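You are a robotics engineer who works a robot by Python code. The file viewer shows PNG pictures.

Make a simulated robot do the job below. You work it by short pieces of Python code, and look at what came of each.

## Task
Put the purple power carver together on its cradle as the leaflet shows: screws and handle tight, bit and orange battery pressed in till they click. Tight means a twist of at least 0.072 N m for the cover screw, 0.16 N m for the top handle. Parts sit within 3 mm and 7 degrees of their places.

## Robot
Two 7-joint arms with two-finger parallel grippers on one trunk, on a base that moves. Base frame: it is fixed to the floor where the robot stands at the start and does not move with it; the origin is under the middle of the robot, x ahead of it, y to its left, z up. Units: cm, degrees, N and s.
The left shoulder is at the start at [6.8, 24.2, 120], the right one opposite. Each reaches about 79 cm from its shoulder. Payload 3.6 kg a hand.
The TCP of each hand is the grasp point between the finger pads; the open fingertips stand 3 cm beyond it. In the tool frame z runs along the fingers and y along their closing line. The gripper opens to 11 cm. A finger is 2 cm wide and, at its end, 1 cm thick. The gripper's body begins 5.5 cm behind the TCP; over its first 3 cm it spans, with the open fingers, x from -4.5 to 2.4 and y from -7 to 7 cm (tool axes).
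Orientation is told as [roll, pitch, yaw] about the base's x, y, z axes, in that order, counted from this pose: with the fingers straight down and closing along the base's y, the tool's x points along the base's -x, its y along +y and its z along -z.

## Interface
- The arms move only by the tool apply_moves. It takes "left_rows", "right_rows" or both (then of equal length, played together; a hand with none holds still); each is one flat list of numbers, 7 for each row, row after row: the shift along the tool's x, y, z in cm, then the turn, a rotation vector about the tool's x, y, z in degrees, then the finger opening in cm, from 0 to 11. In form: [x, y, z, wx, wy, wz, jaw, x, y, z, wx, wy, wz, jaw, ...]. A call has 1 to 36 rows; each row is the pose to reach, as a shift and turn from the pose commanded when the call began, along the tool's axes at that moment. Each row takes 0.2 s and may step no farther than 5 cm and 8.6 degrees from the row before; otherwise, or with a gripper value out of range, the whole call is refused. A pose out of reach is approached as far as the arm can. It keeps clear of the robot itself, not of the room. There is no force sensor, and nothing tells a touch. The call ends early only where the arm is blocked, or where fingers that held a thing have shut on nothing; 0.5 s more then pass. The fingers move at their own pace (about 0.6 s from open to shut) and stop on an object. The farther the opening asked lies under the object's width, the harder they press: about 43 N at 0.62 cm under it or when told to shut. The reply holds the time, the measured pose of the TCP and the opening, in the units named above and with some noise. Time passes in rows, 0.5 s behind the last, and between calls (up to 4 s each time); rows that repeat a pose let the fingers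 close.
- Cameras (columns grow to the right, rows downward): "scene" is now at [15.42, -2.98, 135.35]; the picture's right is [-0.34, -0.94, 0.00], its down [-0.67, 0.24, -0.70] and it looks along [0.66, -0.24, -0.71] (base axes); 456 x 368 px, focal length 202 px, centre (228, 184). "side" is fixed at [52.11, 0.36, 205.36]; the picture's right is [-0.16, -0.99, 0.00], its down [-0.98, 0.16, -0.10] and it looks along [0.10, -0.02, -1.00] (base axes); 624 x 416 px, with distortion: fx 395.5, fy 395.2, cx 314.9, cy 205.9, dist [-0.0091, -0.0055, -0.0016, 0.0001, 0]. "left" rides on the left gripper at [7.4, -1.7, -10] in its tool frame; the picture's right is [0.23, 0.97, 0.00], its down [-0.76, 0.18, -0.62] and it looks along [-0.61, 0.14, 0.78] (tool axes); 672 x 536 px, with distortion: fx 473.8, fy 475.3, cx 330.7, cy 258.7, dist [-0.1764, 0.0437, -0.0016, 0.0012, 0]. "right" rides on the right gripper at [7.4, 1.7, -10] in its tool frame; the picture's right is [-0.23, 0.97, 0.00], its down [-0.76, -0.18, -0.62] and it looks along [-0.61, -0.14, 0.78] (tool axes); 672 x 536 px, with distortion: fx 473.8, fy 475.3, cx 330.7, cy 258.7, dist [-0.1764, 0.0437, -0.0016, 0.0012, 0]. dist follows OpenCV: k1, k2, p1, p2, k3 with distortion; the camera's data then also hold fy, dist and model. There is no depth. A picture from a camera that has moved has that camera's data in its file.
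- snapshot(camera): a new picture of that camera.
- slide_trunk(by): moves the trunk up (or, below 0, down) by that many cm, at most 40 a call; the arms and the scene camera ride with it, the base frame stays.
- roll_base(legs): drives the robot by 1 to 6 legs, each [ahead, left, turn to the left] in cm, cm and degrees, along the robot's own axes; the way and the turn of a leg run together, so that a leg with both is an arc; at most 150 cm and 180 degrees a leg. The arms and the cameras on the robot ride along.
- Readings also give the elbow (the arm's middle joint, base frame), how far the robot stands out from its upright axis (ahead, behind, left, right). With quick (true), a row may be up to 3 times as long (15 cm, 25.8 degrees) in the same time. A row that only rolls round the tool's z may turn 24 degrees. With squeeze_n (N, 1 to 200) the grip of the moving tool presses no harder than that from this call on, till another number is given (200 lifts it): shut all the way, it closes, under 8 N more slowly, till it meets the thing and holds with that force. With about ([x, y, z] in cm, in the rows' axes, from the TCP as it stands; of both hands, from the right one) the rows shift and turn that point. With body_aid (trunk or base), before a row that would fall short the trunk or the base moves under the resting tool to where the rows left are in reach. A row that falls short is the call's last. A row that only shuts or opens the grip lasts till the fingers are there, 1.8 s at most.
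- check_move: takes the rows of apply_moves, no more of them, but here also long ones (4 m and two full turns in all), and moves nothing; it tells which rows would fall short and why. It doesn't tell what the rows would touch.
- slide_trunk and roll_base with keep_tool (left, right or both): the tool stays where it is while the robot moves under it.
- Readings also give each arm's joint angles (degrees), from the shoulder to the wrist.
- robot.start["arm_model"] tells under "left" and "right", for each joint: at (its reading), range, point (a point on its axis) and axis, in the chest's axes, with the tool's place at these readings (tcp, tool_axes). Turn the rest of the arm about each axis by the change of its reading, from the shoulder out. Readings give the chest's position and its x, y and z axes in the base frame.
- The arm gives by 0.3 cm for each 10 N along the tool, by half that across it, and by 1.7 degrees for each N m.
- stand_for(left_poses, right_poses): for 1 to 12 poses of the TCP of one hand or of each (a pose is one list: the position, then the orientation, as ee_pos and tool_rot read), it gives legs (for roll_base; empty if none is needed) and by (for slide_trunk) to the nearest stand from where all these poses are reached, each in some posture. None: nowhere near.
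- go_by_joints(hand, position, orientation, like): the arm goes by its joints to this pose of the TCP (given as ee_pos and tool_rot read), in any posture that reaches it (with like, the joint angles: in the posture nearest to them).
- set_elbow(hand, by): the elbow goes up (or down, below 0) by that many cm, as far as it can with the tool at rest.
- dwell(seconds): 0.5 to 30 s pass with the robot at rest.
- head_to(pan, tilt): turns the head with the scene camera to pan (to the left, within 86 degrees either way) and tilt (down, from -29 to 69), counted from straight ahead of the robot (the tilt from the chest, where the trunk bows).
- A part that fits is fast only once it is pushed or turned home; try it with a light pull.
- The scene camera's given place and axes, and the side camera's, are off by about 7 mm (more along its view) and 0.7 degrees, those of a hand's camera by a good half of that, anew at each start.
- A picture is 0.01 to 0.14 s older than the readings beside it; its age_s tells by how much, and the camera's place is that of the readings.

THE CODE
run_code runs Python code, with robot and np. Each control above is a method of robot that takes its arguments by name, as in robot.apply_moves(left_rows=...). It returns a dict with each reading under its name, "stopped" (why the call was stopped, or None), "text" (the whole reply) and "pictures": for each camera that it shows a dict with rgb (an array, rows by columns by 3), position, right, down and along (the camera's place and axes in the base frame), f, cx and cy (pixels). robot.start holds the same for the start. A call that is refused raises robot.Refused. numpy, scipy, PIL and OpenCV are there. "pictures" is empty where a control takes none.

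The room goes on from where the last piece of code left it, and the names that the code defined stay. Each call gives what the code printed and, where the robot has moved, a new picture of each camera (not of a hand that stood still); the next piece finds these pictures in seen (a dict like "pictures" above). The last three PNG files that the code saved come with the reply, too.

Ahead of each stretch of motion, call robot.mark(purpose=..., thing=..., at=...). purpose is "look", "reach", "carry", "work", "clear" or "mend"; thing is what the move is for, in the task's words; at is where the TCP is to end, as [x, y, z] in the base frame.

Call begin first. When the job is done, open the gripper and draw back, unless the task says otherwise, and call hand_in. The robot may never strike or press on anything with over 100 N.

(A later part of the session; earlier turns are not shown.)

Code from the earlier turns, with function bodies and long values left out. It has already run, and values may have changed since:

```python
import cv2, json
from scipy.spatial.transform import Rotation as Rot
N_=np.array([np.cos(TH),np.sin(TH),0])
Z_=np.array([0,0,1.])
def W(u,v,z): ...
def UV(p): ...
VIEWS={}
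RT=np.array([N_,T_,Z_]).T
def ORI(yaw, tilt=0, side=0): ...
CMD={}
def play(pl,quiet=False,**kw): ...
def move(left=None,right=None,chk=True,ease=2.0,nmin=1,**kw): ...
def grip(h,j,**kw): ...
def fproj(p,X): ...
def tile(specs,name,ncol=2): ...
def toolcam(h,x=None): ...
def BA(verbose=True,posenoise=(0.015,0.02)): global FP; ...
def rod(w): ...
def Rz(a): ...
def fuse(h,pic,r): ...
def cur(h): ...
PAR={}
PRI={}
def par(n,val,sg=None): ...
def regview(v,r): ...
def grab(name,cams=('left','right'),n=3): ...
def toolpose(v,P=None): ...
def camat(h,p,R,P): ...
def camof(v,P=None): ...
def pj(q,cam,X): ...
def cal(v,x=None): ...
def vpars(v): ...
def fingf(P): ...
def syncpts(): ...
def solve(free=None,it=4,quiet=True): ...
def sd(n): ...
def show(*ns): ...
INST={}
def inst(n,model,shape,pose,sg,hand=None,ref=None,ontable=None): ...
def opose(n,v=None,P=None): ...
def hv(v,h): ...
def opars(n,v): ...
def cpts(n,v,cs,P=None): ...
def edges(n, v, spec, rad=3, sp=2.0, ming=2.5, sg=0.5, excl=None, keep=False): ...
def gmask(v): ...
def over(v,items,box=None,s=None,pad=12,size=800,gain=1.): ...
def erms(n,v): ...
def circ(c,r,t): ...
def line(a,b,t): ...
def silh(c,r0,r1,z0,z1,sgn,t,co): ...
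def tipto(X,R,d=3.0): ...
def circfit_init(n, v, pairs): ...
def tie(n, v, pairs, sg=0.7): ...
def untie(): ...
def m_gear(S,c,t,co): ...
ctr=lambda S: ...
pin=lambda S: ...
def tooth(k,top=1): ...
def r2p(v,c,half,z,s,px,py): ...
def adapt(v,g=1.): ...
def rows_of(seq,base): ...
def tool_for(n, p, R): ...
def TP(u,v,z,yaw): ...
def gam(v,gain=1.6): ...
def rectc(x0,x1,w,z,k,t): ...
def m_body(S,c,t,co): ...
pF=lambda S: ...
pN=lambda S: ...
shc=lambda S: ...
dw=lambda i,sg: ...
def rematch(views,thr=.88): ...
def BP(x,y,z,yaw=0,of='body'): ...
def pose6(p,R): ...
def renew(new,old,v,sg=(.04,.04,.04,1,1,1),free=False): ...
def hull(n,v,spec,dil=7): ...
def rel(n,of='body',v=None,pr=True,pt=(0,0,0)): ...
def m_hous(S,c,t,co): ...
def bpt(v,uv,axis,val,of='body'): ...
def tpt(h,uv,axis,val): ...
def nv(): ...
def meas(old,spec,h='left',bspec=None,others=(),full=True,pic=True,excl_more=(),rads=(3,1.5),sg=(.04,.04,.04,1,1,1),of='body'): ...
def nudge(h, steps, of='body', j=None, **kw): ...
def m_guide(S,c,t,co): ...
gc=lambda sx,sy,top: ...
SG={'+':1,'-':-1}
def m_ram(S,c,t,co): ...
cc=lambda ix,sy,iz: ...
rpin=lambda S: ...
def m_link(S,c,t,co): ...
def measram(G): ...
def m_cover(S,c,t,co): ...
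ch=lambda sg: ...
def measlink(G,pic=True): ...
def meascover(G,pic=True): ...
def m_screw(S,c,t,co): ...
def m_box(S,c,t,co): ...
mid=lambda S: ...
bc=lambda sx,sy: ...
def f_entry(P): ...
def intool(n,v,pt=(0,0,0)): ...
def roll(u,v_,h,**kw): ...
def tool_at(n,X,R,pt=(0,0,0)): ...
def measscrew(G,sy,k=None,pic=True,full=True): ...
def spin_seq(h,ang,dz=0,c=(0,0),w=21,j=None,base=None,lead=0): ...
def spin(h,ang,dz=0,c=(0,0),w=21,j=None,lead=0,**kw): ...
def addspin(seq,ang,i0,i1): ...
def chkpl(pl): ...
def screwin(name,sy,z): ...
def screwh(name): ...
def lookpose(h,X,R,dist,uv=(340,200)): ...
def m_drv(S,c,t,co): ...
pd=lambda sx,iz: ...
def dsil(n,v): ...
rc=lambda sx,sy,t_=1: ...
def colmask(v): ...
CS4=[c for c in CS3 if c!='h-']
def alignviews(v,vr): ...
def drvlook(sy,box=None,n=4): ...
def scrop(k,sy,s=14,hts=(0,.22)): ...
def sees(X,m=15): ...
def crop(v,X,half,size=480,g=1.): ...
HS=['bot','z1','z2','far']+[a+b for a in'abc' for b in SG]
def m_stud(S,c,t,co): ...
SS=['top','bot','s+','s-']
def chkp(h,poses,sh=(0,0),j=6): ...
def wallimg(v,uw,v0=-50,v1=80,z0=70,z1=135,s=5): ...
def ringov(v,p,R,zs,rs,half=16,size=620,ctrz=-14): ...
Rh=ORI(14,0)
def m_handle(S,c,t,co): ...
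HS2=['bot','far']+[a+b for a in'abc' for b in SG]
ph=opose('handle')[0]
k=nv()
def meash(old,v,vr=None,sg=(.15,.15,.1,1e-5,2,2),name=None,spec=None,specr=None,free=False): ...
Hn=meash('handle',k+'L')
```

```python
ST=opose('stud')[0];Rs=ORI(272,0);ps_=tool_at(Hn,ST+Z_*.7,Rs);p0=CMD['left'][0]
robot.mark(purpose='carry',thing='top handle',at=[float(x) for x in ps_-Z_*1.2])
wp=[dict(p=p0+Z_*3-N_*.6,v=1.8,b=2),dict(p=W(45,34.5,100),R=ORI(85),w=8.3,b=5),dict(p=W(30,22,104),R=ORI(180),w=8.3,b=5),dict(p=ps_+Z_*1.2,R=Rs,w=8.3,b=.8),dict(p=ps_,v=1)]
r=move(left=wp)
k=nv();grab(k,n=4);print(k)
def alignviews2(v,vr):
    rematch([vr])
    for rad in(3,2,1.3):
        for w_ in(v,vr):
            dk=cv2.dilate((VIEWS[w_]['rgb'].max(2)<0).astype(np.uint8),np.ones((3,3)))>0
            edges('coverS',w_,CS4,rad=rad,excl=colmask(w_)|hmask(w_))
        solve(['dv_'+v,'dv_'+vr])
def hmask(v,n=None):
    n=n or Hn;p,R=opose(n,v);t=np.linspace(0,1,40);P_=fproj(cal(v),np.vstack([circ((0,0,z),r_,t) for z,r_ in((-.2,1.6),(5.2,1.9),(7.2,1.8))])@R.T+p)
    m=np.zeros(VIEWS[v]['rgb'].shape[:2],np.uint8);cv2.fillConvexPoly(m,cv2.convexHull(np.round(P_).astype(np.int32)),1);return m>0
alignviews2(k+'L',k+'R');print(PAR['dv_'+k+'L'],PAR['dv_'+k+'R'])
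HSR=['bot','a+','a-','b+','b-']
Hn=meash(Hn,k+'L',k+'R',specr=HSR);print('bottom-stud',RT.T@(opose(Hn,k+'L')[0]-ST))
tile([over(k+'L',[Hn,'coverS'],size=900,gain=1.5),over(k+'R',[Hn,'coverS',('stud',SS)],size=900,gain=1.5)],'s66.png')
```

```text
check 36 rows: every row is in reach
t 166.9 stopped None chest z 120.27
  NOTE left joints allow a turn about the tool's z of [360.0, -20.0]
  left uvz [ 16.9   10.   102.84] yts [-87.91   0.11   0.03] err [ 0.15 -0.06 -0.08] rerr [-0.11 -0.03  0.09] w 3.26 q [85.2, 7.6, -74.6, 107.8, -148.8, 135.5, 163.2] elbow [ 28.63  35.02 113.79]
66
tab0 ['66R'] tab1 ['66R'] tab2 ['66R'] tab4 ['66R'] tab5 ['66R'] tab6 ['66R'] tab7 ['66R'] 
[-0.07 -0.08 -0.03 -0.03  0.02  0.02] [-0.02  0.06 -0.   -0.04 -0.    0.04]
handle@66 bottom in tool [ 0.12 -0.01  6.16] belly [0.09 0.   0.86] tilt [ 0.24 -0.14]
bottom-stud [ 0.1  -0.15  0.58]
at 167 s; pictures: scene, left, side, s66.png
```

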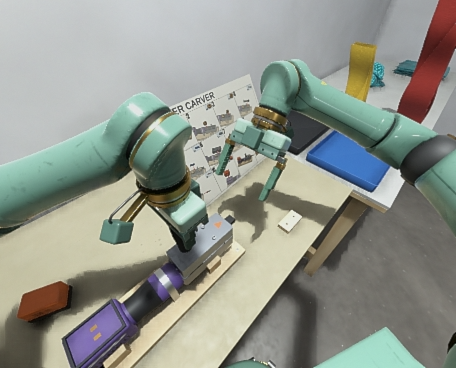

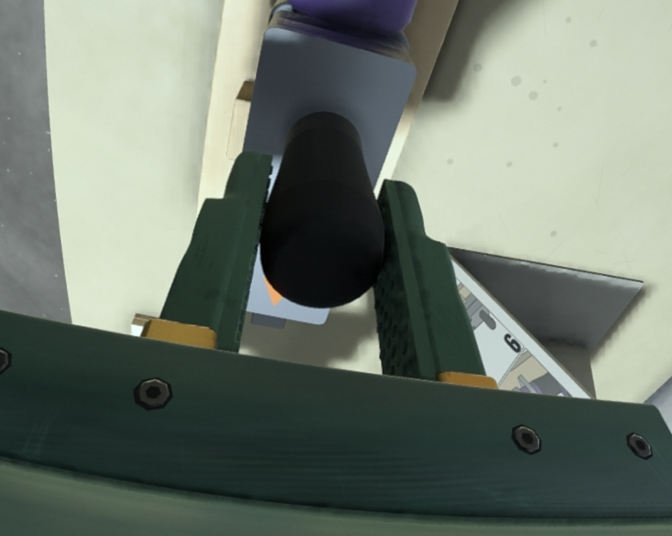

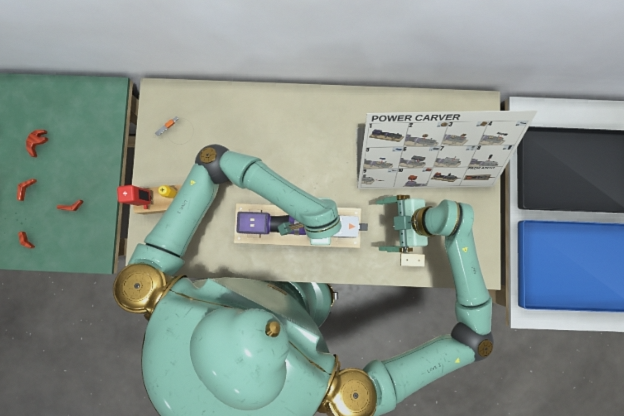

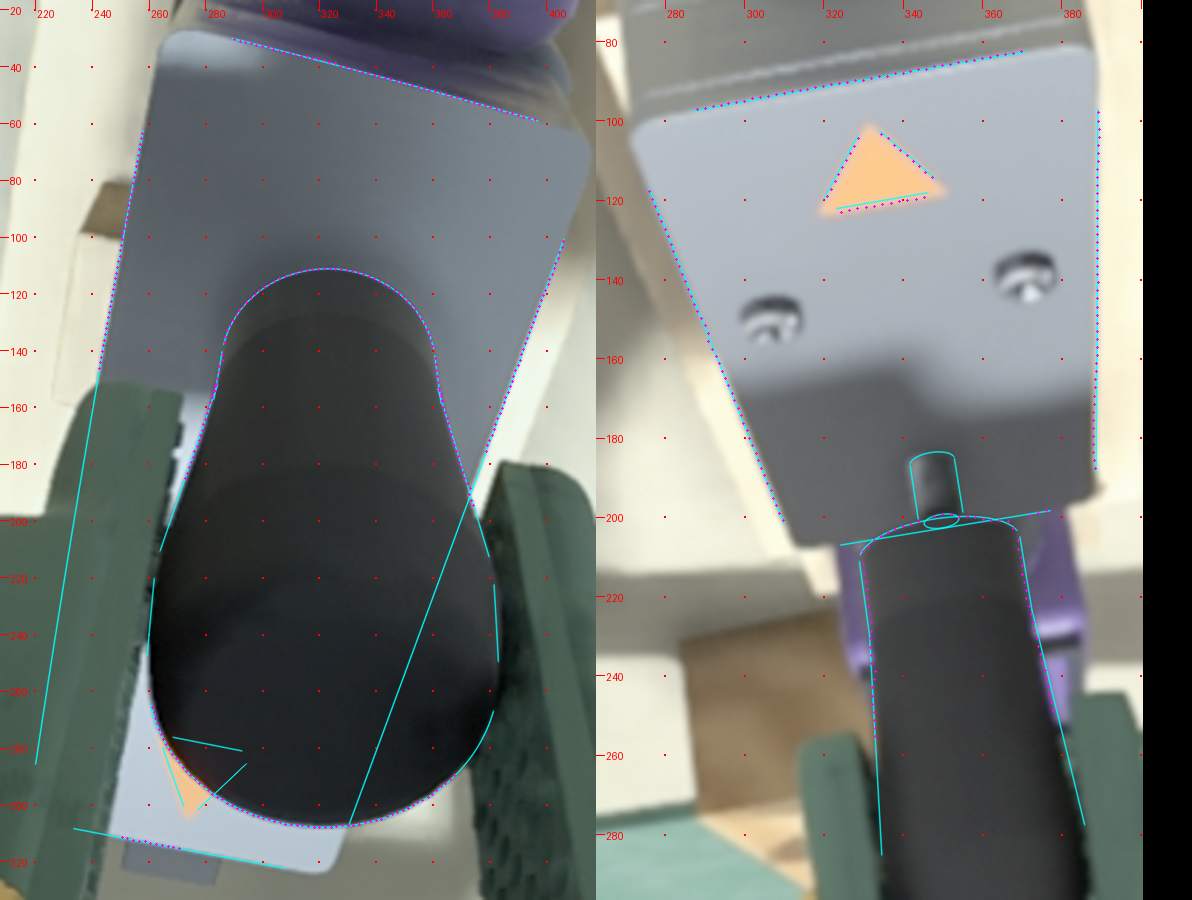

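```python
def hlook(name=None,yawfree=False):
    global Hn
    k=nv();grab(k,n=3);alignviews2(k+'L',k+'R');Hn=meash(Hn,k+'L',k+'R',specr=HSR)
    p,R=toolpose(k+'L');po,Ro=opose(Hn,k+'L')
    print(k,'bottom-stud',np.round(RT.T@(po-ST),3),'lean',np.round(np.degrees(RT.T@Ro[:,2])[:2],2),'tool-cmd',RT.T@(p-CMD['left'][0]),'twist',np.round(np.degrees(Rot.from_matrix(R@CMD['left'][1].T).as_rotvec())[2],2))
    if name: tile([over(k+'L',[Hn,'coverS'],size=700,gain=1.5),over(k+'R',[Hn,'coverS',('stud',SS)],box=(300,150,400,260),size=700,gain=1.5)],name)
    return k
r=nudge('left',[(-.09,.13,-.2),(-.09,.13,-.5),(-.09,.13,-.85),(-.09,.13,-1.15)],of=None)
k=hlook('s67.png')
```

```text
t 168.4 stopped None chest z 120.27
  NOTE left joints allow a turn about the tool's z of [360.0, -20.0]
  left uvz [ 16.8   10.07 101.78] yts [-87.95   0.15  -0.01] err [ 0.14 -0.11  0.02] rerr [-0.15  0.    0.05] w 3.26 q [83.9, 7.9, -75.3, 108.2, -149.6, 134.6, 163.7] elbow [ 29.01  35.08 113.43]
tab0 ['67R'] tab1 ['67R'] tab2 ['67R'] tab4 ['67R'] tab5 ['67R'] tab6 ['67R'] tab7 ['67R'] 
handle@67 bottom in tool [ 0.12 -0.01  6.16] belly [0.1  0.   0.86] tilt [ 0.22 -0.15]
67 bottom-stud [-0.01 -0.05 -0.45] lean [ 0.18 -0.08] tool-cmd [ 0.08 -0.17  0.  ] twist 0.09
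at 168 s; pictures: scene, left, side, s67.png
```

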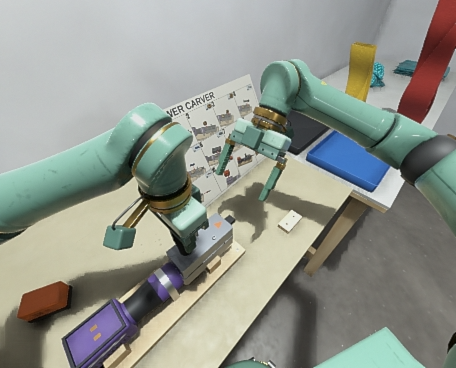

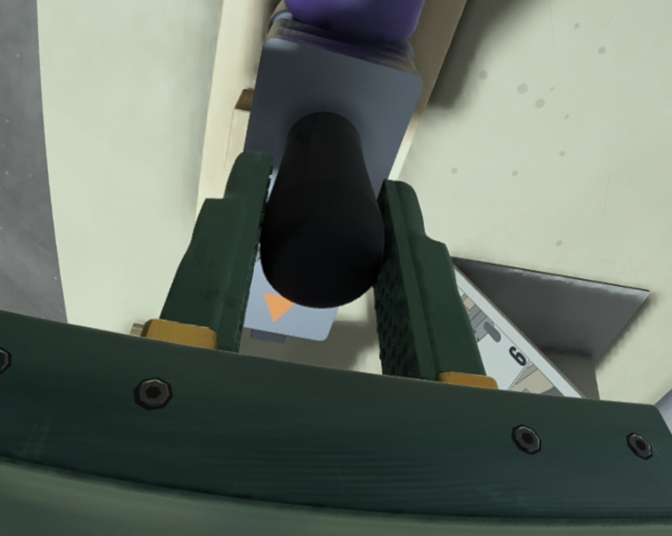

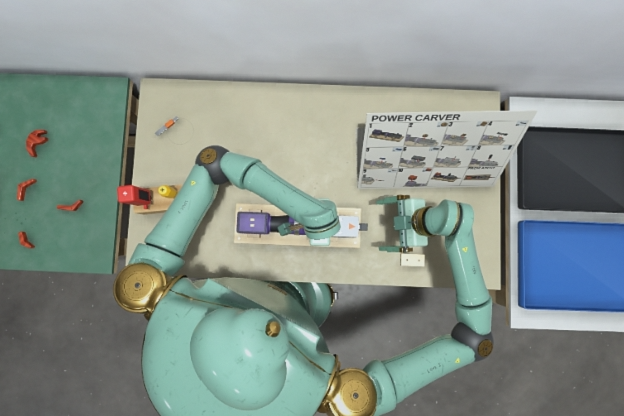

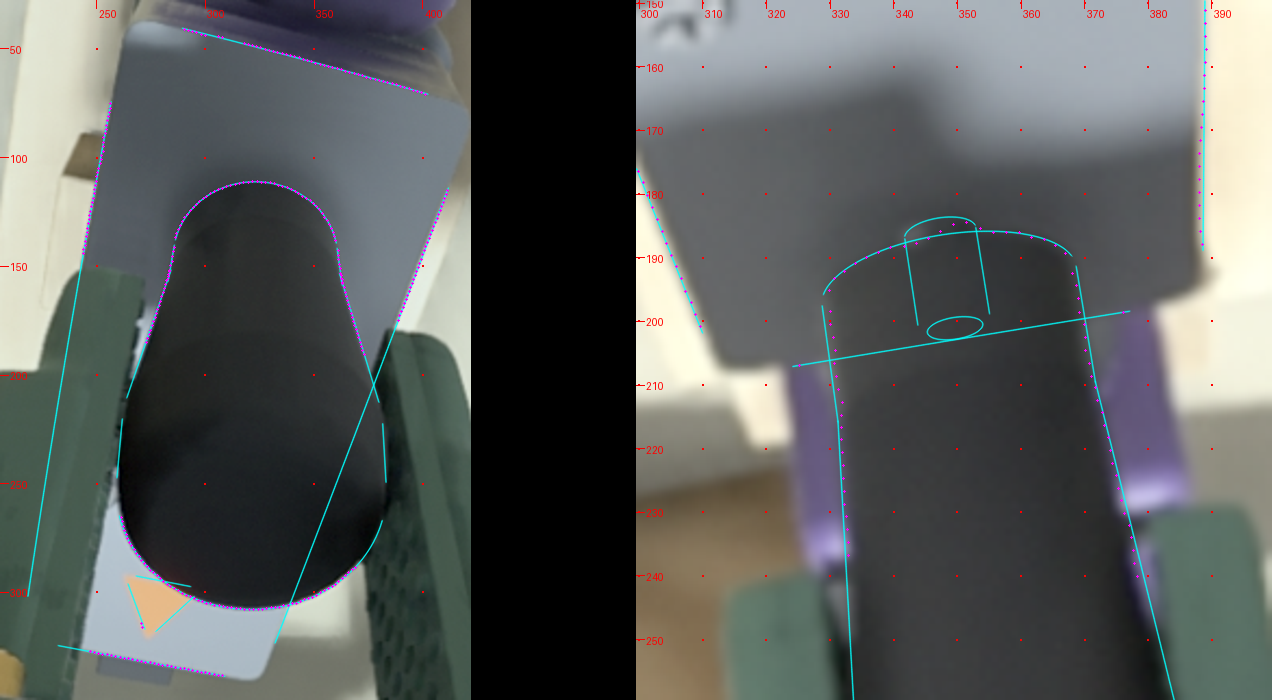

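```python
r=nudge('left',[(0,.02,-.2),(0,.03,-.4)],of=None)
k=hlook('s68.png')
```

```text
t 169.0 stopped None chest z 120.27
  NOTE left joints allow a turn about the tool's z of [360.0, -20.0]
  left uvz [ 16.78  10.08 101.48] yts [-87.99   0.11   0.03] err [ 0.12 -0.14  0.11] rerr [-0.11 -0.03  0.01] w 3.27 q [83.5, 8.0, -75.5, 108.3, -149.9, 134.3, 163.8] elbow [ 28.92  35.28 112.99]
tab0 ['68R'] tab1 ['68R'] tab2 ['68R'] tab4 ['68R'] tab5 ['68R'] tab6 ['68R'] tab7 ['68R'] 
handle@68 bottom in tool [ 0.14 -0.01  6.17] belly [0.09 0.   0.88] tilt [ 0.59 -0.14]
68 bottom-stud [-0.01  0.   -0.79] lean [ 0.13 -0.48] tool-cmd [ 0.08 -0.18  0.08] twist 0.07
at 169 s; pictures: scene, left, side, s68.png
```

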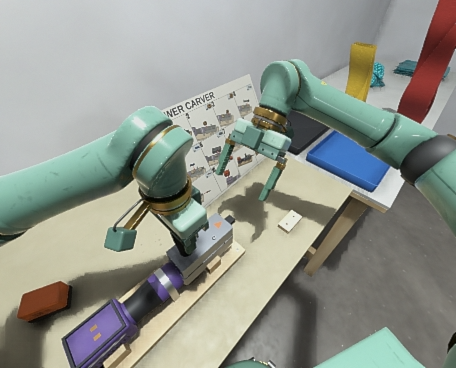

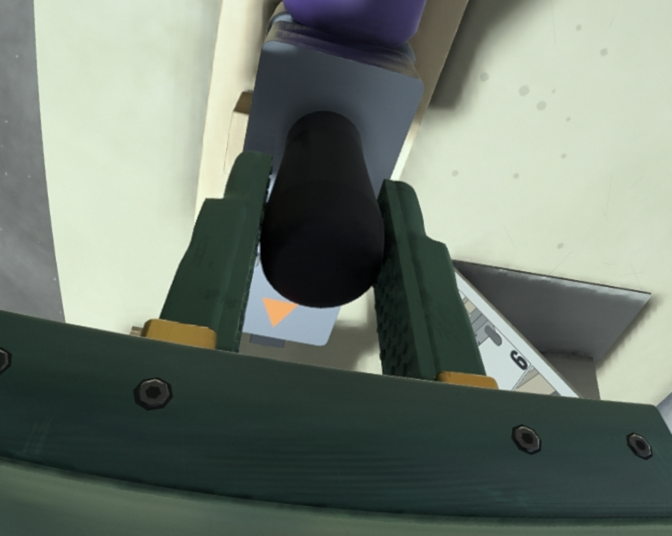

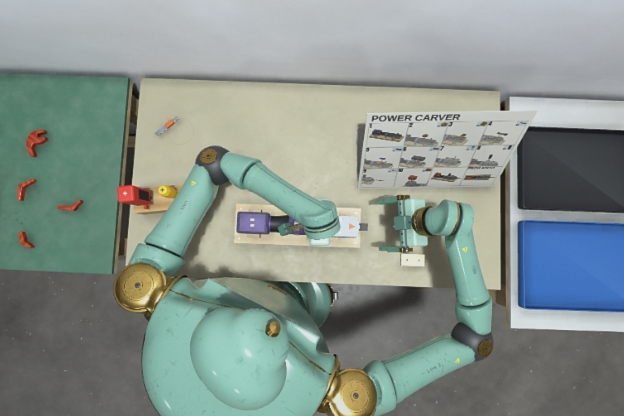

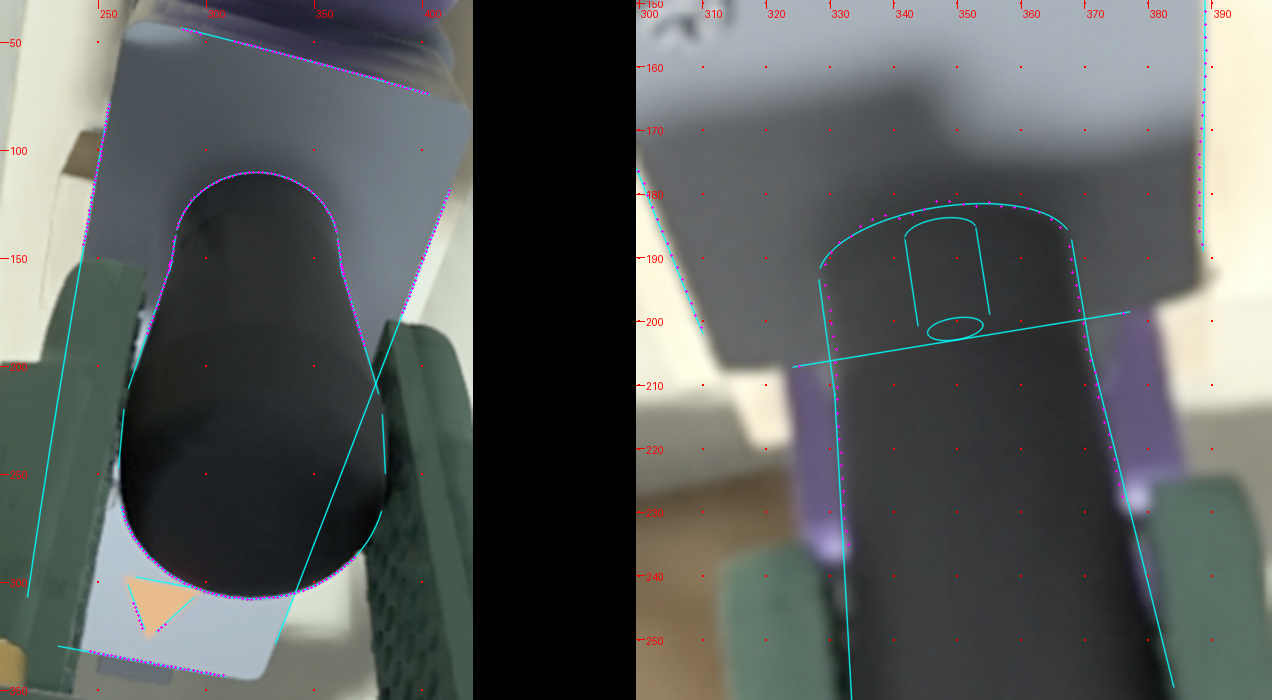

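```python
robot.mark(purpose='work',thing='top handle, screwed onto the stud',at=[float(x) for x in CMD['left'][0]-Z_*.35])
r=spin('left',336,dz=.13,c=(.1,0),lead=.1)
k=hlook('s69.png')
```

```text
t 172.8 stopped None chest z 120.04
  NOTE left joints allow a turn about the tool's z of [20.0, -350.0]
  left uvz [ 16.84   9.98 101.32] yts [-64.14   0.02  -0.15] err [ 0.14 -0.25  0.18] rerr [-0.09  0.12 -0.14] w 3.24 q [115.8, 7.5, -106.5, 108.3, -101.2, 84.8, -148.1] elbow [ 28.43  35.43 128.9 ]
tab0 ['69R'] tab1 ['69R'] tab2 ['69R'] tab3 ['69R'] tab4 ['69R'] tab5 ['69R'] tab6 ['69R'] tab7 ['69R'] 
handle@69 bottom in tool [ 0.13 -0.01  6.15] belly [ 0.1  -0.    0.85] tilt [ 0.4  -0.03]
69 bottom-stud [-0.01  0.   -0.9 ] lean [ 0.32 -0.26] tool-cmd [ 0.1  -0.17  0.17] twist 0.02
at 173 s; pictures: scene, left, side, s69.png
```

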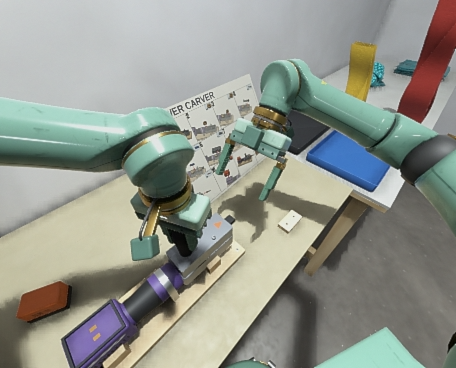

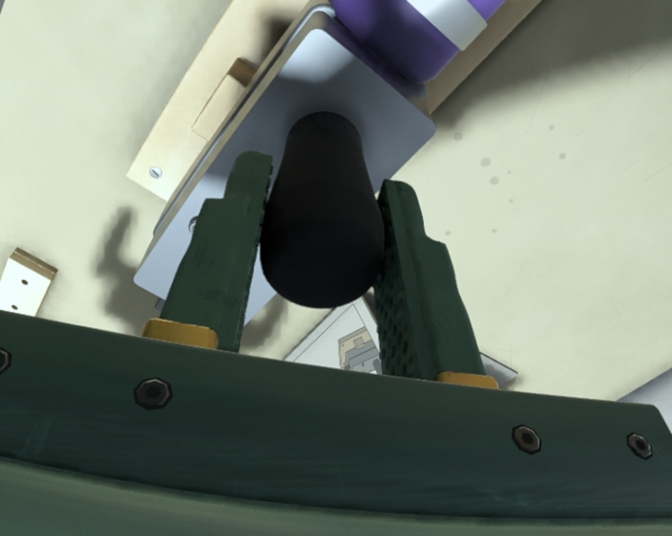

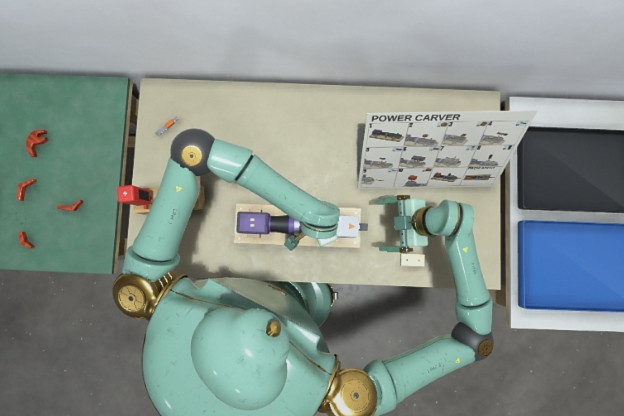

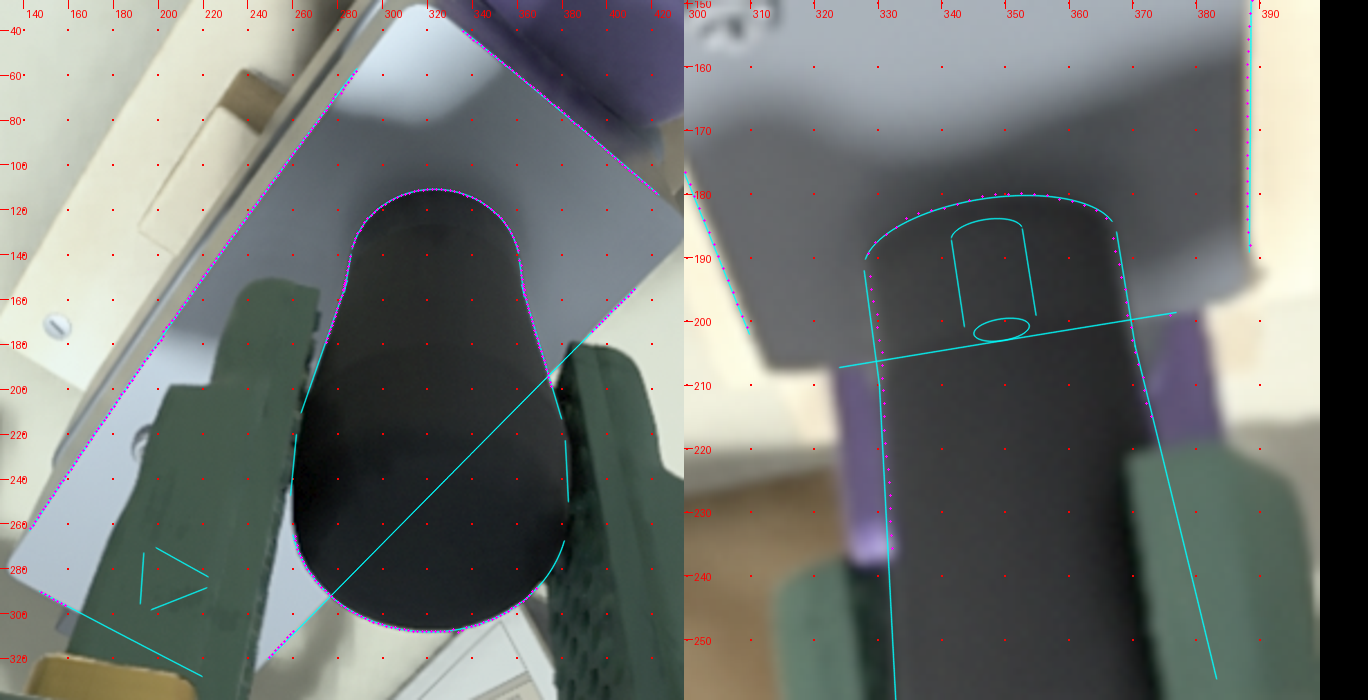

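```python
def rewind(ang,c=(0,0),jo=4.5,sq=18):
    grip('left',jo,quiet=True)
    p0,R0_=CMD['left'];seq=spin_seq('left',-ang,w=23);n=len(seq);d=R0_@np.array([c[0],c[1],0.])
    seq=[(p+d*(i+1)/n,R,j) for i,(p,R,j) in enumerate(seq)]
    r=play(chkpl({'left':seq}))
    if r['stopped']: raise RuntimeError('stopped')
    return grip('left',0,squeeze_n=sq)
r=rewind(336,c=(.1,0))
r=spin('left',340,dz=.12,w=23,lead=.03)
k=hlook('s70.png')
```

```text
check 16 every row is in reach
t 177.1 stopped None chest z 120.33
  NOTE left joints allow a turn about the tool's z of [360.0, -20.0]
  left uvz [ 16.76  10.37 101.25] yts [-87.81  -0.06   0.14] err [0.1  0.05 0.11] rerr [ 0.07 -0.14  0.19] w 4.46 q [84.4, 8.5, -76.8, 108.7, -147.8, 132.3, 165.7] elbow [ 29.15  35.85 113.55]
t 178.0 stopped None chest z 120.32
  NOTE left joints allow a turn about the tool's z of [360.0, -20.0]
  left uvz [ 16.82  10.38 101.24] yts [-87.79  -0.1    0.09] err [0.16 0.06 0.11] rerr [ 0.1  -0.08  0.21] w 3.33 q [84.3, 8.6, -76.8, 108.7, -147.8, 132.2, 165.7] elbow [ 29.15  35.85 113.55]
t 181.6 stopped None chest z 120.3
  NOTE left joints allow a turn about the tool's z of [20.0, -360.0]
  left uvz [ 16.68  10.37 101.1 ] yts [-68.07   0.02  -0.04] err [0.02 0.06 0.12] rerr [-0.04  0.03 -0.07] w 3.26 q [115.6, 7.6, -107.0, 108.8, -101.5, 84.3, -151.5] elbow [ 28.4   35.72 128.72]
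tab0 ['70R'] tab1 ['70R'] tab2 ['70R'] tab4 ['70R'] tab5 ['70R'] tab6 ['70R'] tab7 ['70R'] 
handle@70 bottom in tool [0.18 0.05 6.09] belly [-0.07 -0.01  0.8 ] tilt [2.72 0.69]
70 bottom-stud [-0.04  0.27 -1.11] lean [ 0.41 -2.7 ] tool-cmd [ 0.06 -0.07  0.05] twist 0.07
at 182 s; pictures: scene, left, side, s70.png
```

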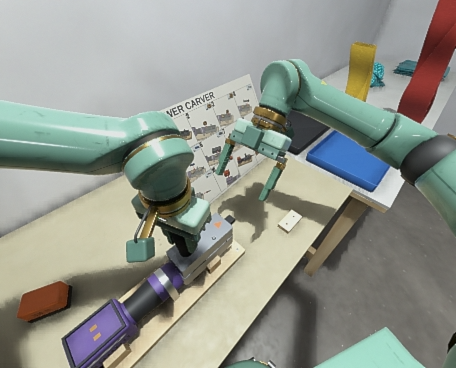

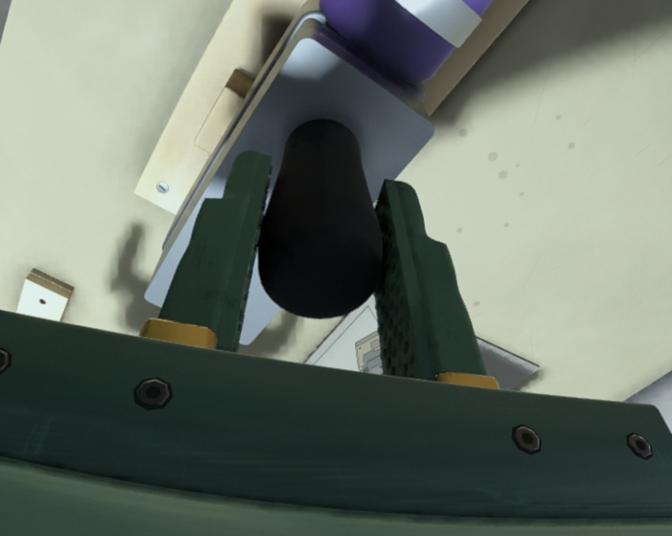

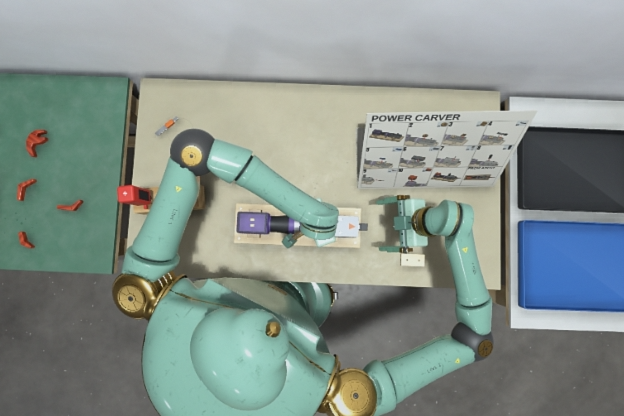

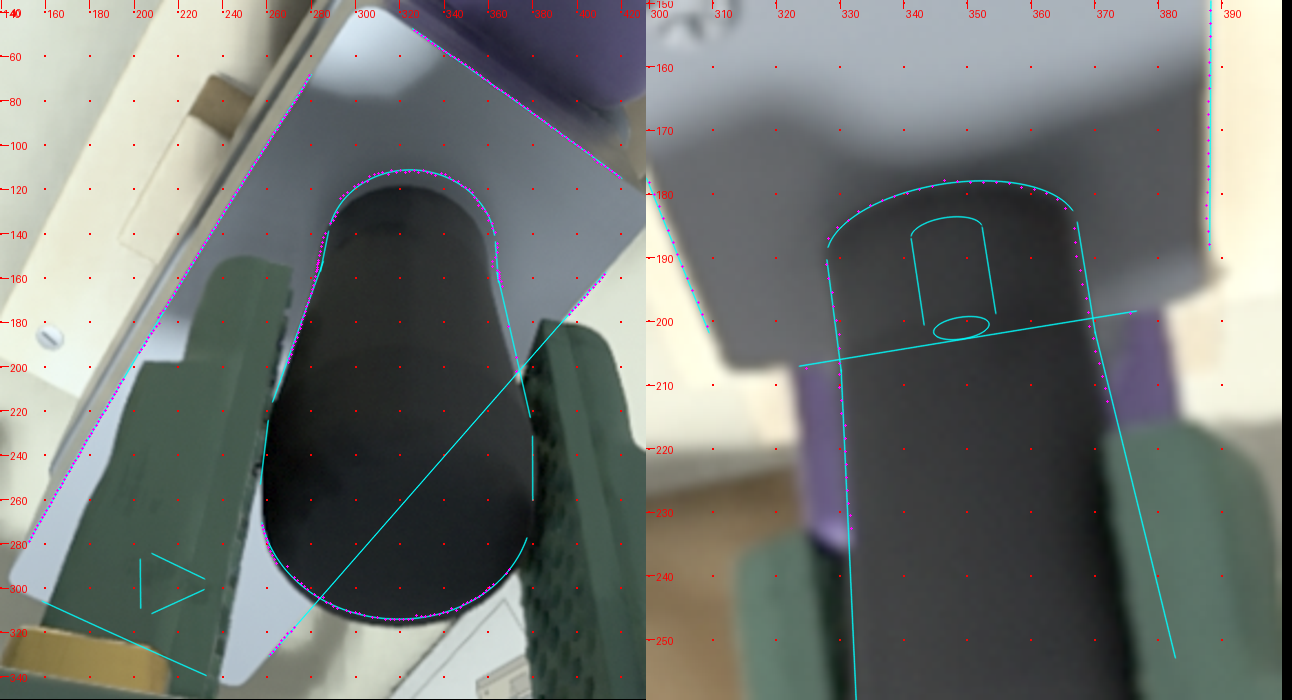

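```python
def hfit(k,z0=-1.02,name=None):
    global Hn
    n='handle@'+k;inst(n,m_handle,'s_handle',list(UV(ST+Z_*z0))+[0],[.03,.03,.2,1e-5,1,1]);Hn=n
    alignviews2(k+'L',k+'R')
    for rad in(3,2,1.3):
        edges(n,k+'L',HS2,rad=rad,ming=1.5);edges(n,k+'R',HSR,rad=min(rad,2),ming=1.);solve(['o_'+n])
    p,R=toolpose(k+'L');po,Ro=opose(n)
    with np.printoptions(precision=3,suppress=True): print(k,'bottom-stud',RT.T@(po-ST),'lean',np.degrees(RT.T@Ro[:,2])[:2],'tool-axis',RT.T@(p-ST),'tool-cmd',RT.T@(p-VIEWS[k+'L']['cmd'][0]),'twist',np.round(np.degrees(Rot.from_matrix(R@VIEWS[k+'L']['cmd'][1].T).as_rotvec())[2],2))
    if name: tile([over(k+'L',[n,'coverS'],size=700,gain=1.5),over(k+'R',[n,'coverS',('stud',SS)],box=(300,150,400,260),size=700,gain=1.5)],name)
hfit('68',-.8);hfit('69',-.9);hfit('70',name='s70b.png')
```

```text
tab0 ['68R'] tab1 ['68R'] tab2 ['68R'] tab4 ['68R'] tab5 ['68R'] tab6 ['68R'] tab7 ['68R'] 
68 bottom-stud [-0.003  0.002 -0.805] lean [ 0.067 -0.123] tool-axis [ 0.009 -0.121  5.344] tool-cmd [ 0.079 -0.177  0.037] twist 0.07
tab0 ['69R'] tab1 ['69R'] tab2 ['69R'] tab3 ['69R'] tab4 ['69R'] tab5 ['69R'] tab6 ['69R'] tab7 ['69R'] 
69 bottom-stud [-0.007  0.001 -0.907] lean [ 0.15  -0.076] tool-axis [ 0.064 -0.104  5.222] tool-cmd [ 0.094 -0.17   0.145] twist -0.0
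tab0 ['70R'] tab1 ['70R'] tab2 ['70R'] tab4 ['70R'] tab5 ['70R'] tab6 ['70R'] tab7 ['70R'] 
70 bottom-stud [-0.006  0.005 -0.975] lean [ 0.762 -1.033] tool-axis [-0.027  0.102  5.092] tool-cmd [ 0.048 -0.054  0.164] twist 0.07
at 182 s; pictures: s70b.png
```

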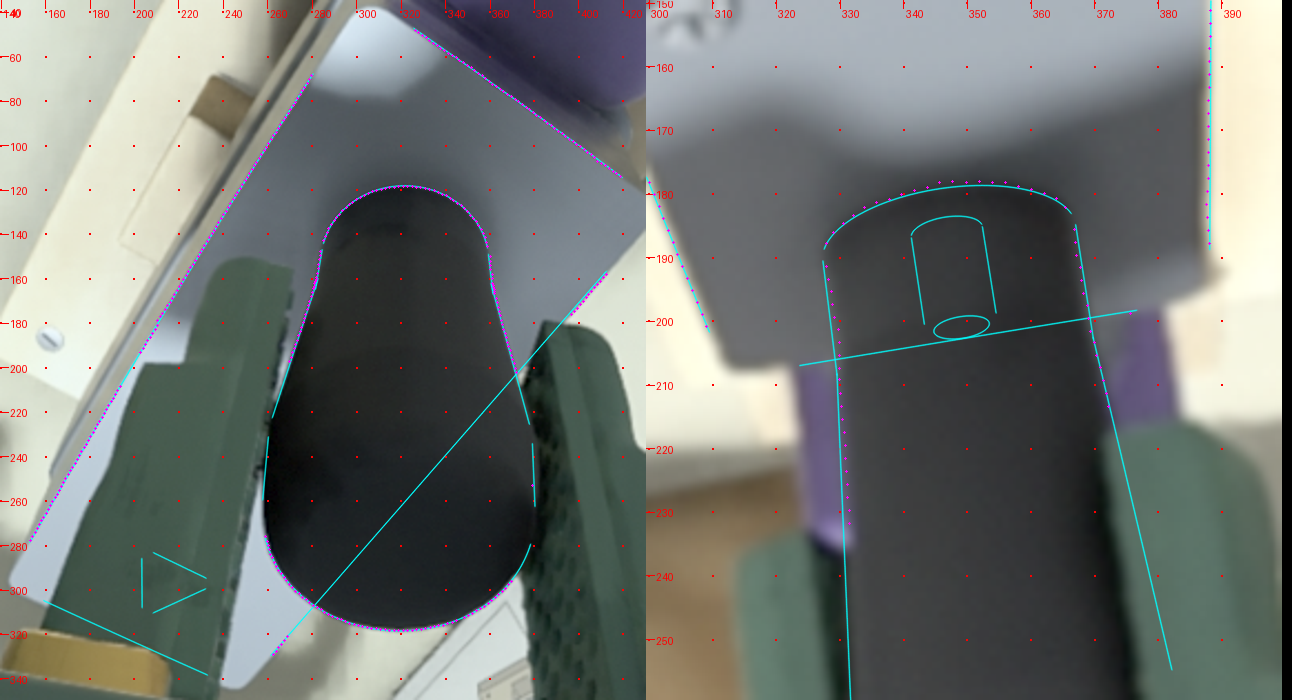

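```python
r=rewind(340,c=(-.14,0))
r=spin('left',340,dz=.1,w=23)
k=nv();grab(k,n=3);hfit(k,-1.11,'s71.png')
```

```text
check 16 every row is in reach
t 185.9 stopped None chest z 120.29
  NOTE left joints allow a turn about the tool's z of [360.0, -20.0]
  left uvz [ 16.78  10.13 101.17] yts [-87.81  -0.    -0.12] err [ 0.07 -0.05  0.19] rerr [-0.    0.12  0.19] w 4.49 q [84.7, 8.4, -77.1, 108.1, -146.8, 131.2, 166.1] elbow [ 29.01  35.55 113.54]
t 186.9 stopped None chest z 120.29
  NOTE left joints allow a turn about the tool's z of [360.0, -20.0]
  left uvz [ 16.76  10.14 101.16] yts [-87.79  -0.09  -0.25] err [ 0.05 -0.05  0.18] rerr [0.09 0.26 0.21] w 3.26 q [84.7, 8.4, -77.1, 108.0, -146.7, 131.2, 166.1] elbow [ 29.01  35.55 113.54]
t 190.7 stopped None chest z 120.28
  NOTE left joints allow a turn about the tool's z of [20.0, -360.0]
  left uvz [ 16.78  10.19 101.07] yts [-68.32  -0.21  -0.01] err [0.07 0.01 0.19] rerr [ 0.19  0.09 -0.32] w 3.25 q [115.8, 7.1, -107.2, 107.9, -100.8, 84.2, -152.3] elbow [ 28.24  35.27 128.86]
tab0 ['71R'] tab1 ['71R'] tab2 ['71R'] tab4 ['71R'] tab5 ['71R'] tab6 ['71R'] tab7 ['71R'] 
71 bottom-stud [-0.012  0.004 -1.123] lean [ 0.347 -0.366] tool-axis [ 0.044 -0.103  4.955] tool-cmd [ 0.066 -0.129  0.127] twist -0.28
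at 191 s; pictures: scene, side, s71.png
```

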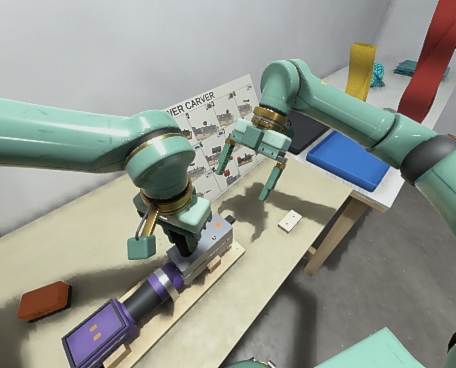

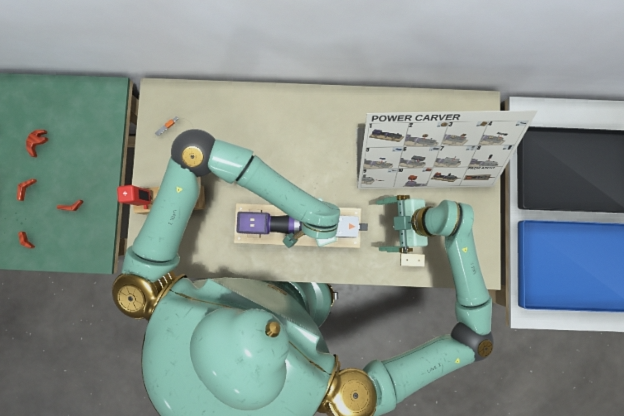

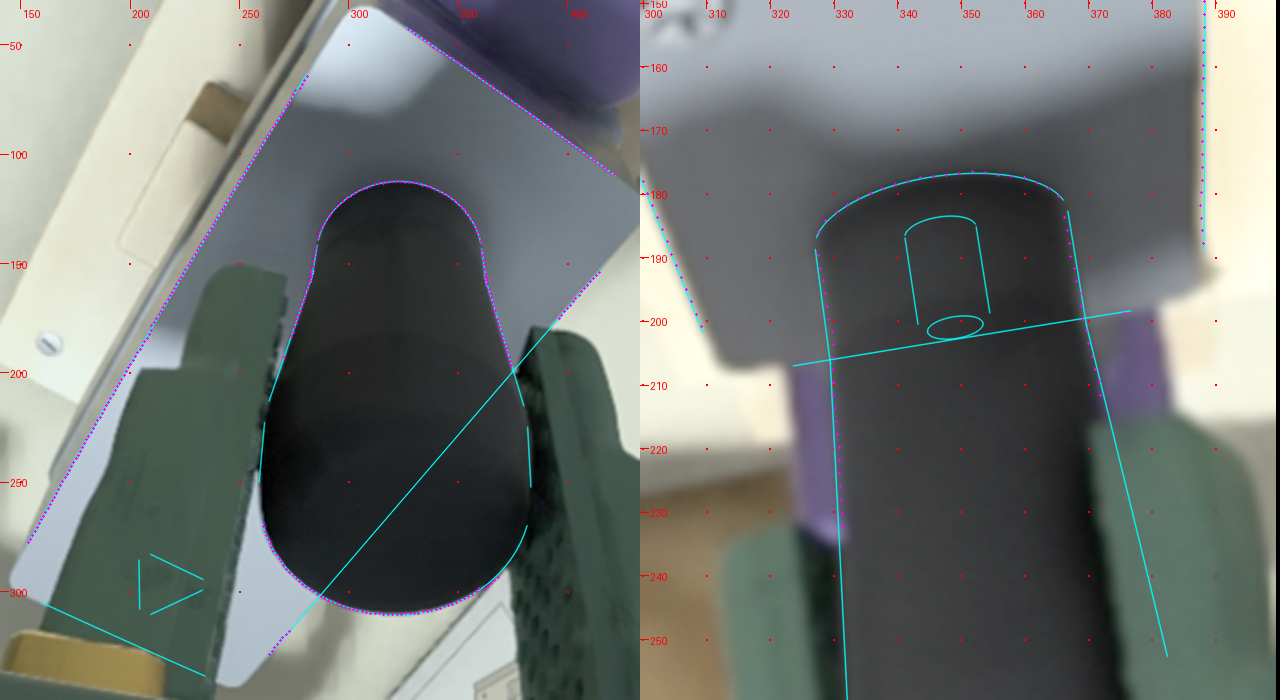

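```python
r=rewind(220,c=(.06,0))
r=spin('left',120,dz=.02,w=20)
k=nv();grab(k,n=3);hfit(k,-1.15,'s72.png')
```

```text
check 11 every row is in reach
t 193.8 stopped None chest z 120.38
  NOTE left joints allow a turn about the tool's z of [240.0, -140.0]
  left uvz [ 16.8   10.4  100.98] yts [152.31  -0.02   0.25] err [0.12 0.16 0.1 ] rerr [-0.23  0.09  0.31] w 4.47 q [99.1, 10.4, -91.4, 108.8, -123.2, 107.0, 61.3] elbow [ 30.03  36.22 120.79]
t 194.9 stopped None chest z 120.38
  NOTE left joints allow a turn about the tool's z of [240.0, -140.0]
  left uvz [ 16.7   10.26 101.05] yts [151.86  -0.09   0.13] err [0.01 0.02 0.17] rerr [-0.16 -0.02 -0.14] w 3.26 q [99.2, 10.1, -91.5, 108.6, -123.1, 107.0, 60.9] elbow [ 29.74  35.82 120.77]
t 196.7 stopped None chest z 120.25
  NOTE left joints allow a turn about the tool's z of [120.0, -260.0]
  left uvz [ 16.85  10.3  100.96] yts [32.38  0.1  -0.11] err [0.16 0.06 0.1 ] rerr [-0.04 -0.14  0.38] w 3.3 q [110.2, 8.7, -101.9, 108.5, -108.6, 91.7, -52.8] elbow [ 29.25  35.88 125.85]
tab0 ['72R'] tab1 ['72R'] tab2 ['72R'] tab4 ['72R'] tab5 ['72R'] tab6 ['72R'] tab7 ['72R'] 
72 bottom-stud [-0.023 -0.041 -1.141] lean [0.294 0.374] tool-axis [0.086 0.038 4.887] tool-cmd [ 0.13  -0.044  0.079] twist 0.37
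at 197 s; pictures: scene, left, side, s72.png
```

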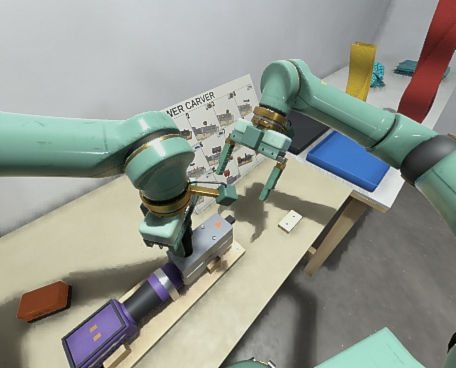

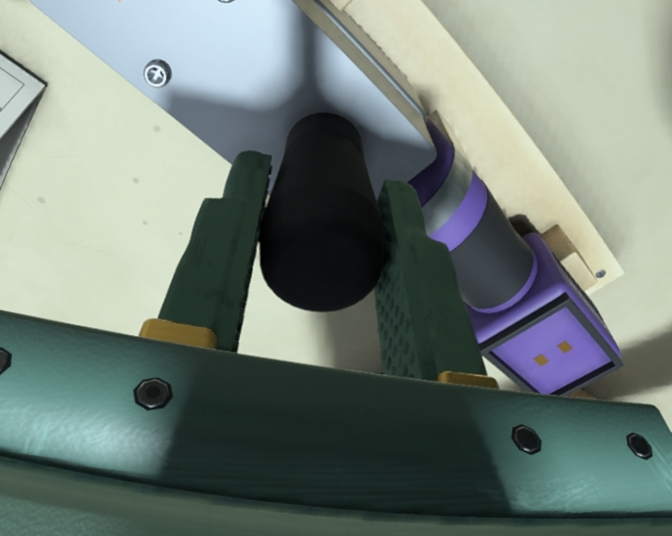

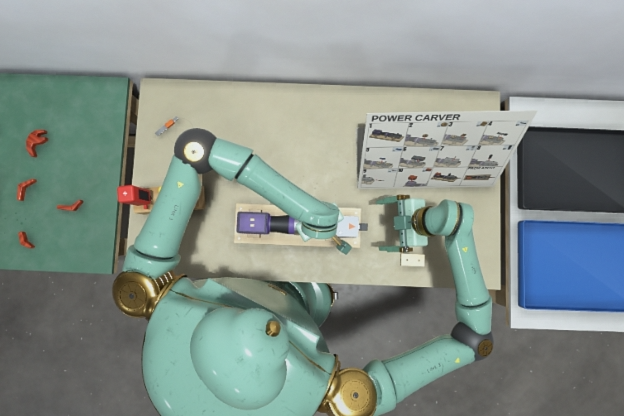

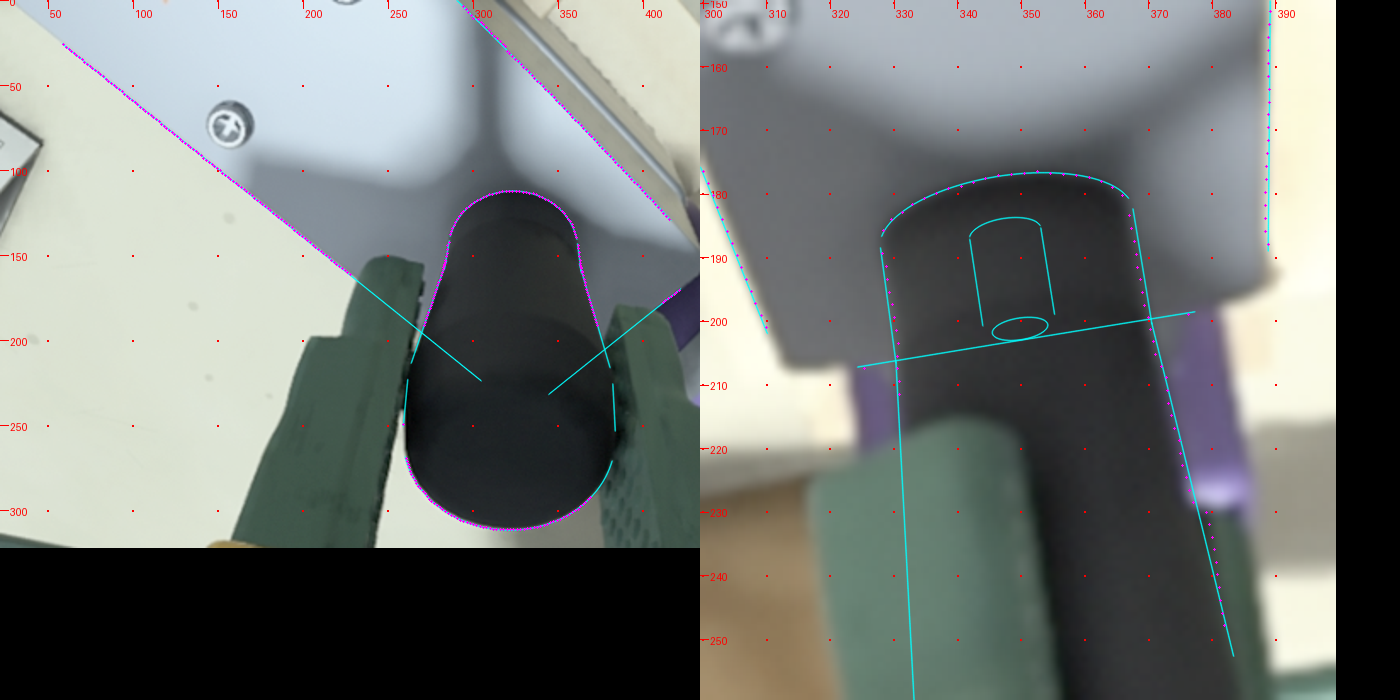

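```python
r=spin('left',40,w=10)
k=nv();grab(k,n=3);hfit(k,-1.15,'s73.png')
```

```text
t 198.0 stopped None chest z 120.25
  NOTE left joints allow a turn about the tool's z of [80.0, -300.0]
  left uvz [ 16.77  10.19 100.96] yts [-7.89 -0.02 -0.16] err [ 0.08 -0.05  0.1 ] rerr [-0.15  0.04  0.11] w 3.3 q [112.9, 8.2, -104.5, 108.7, -105.0, 87.7, -91.9] elbow [ 29.13  35.59 127.53]
tab0 ['73R'] tab1 ['73R'] tab2 ['73R'] tab3 ['73R'] tab4 ['73R'] tab5 ['73R'] tab6 ['73R'] tab7 ['73R'] 
73 bottom-stud [-0.025 -0.017 -1.142] lean [0.224 0.081] tool-axis [ 0.037 -0.002  4.86 ] tool-cmd [ 0.081 -0.084  0.052] twist 0.22
at 198 s; pictures: scene, left, side, s73.png
```

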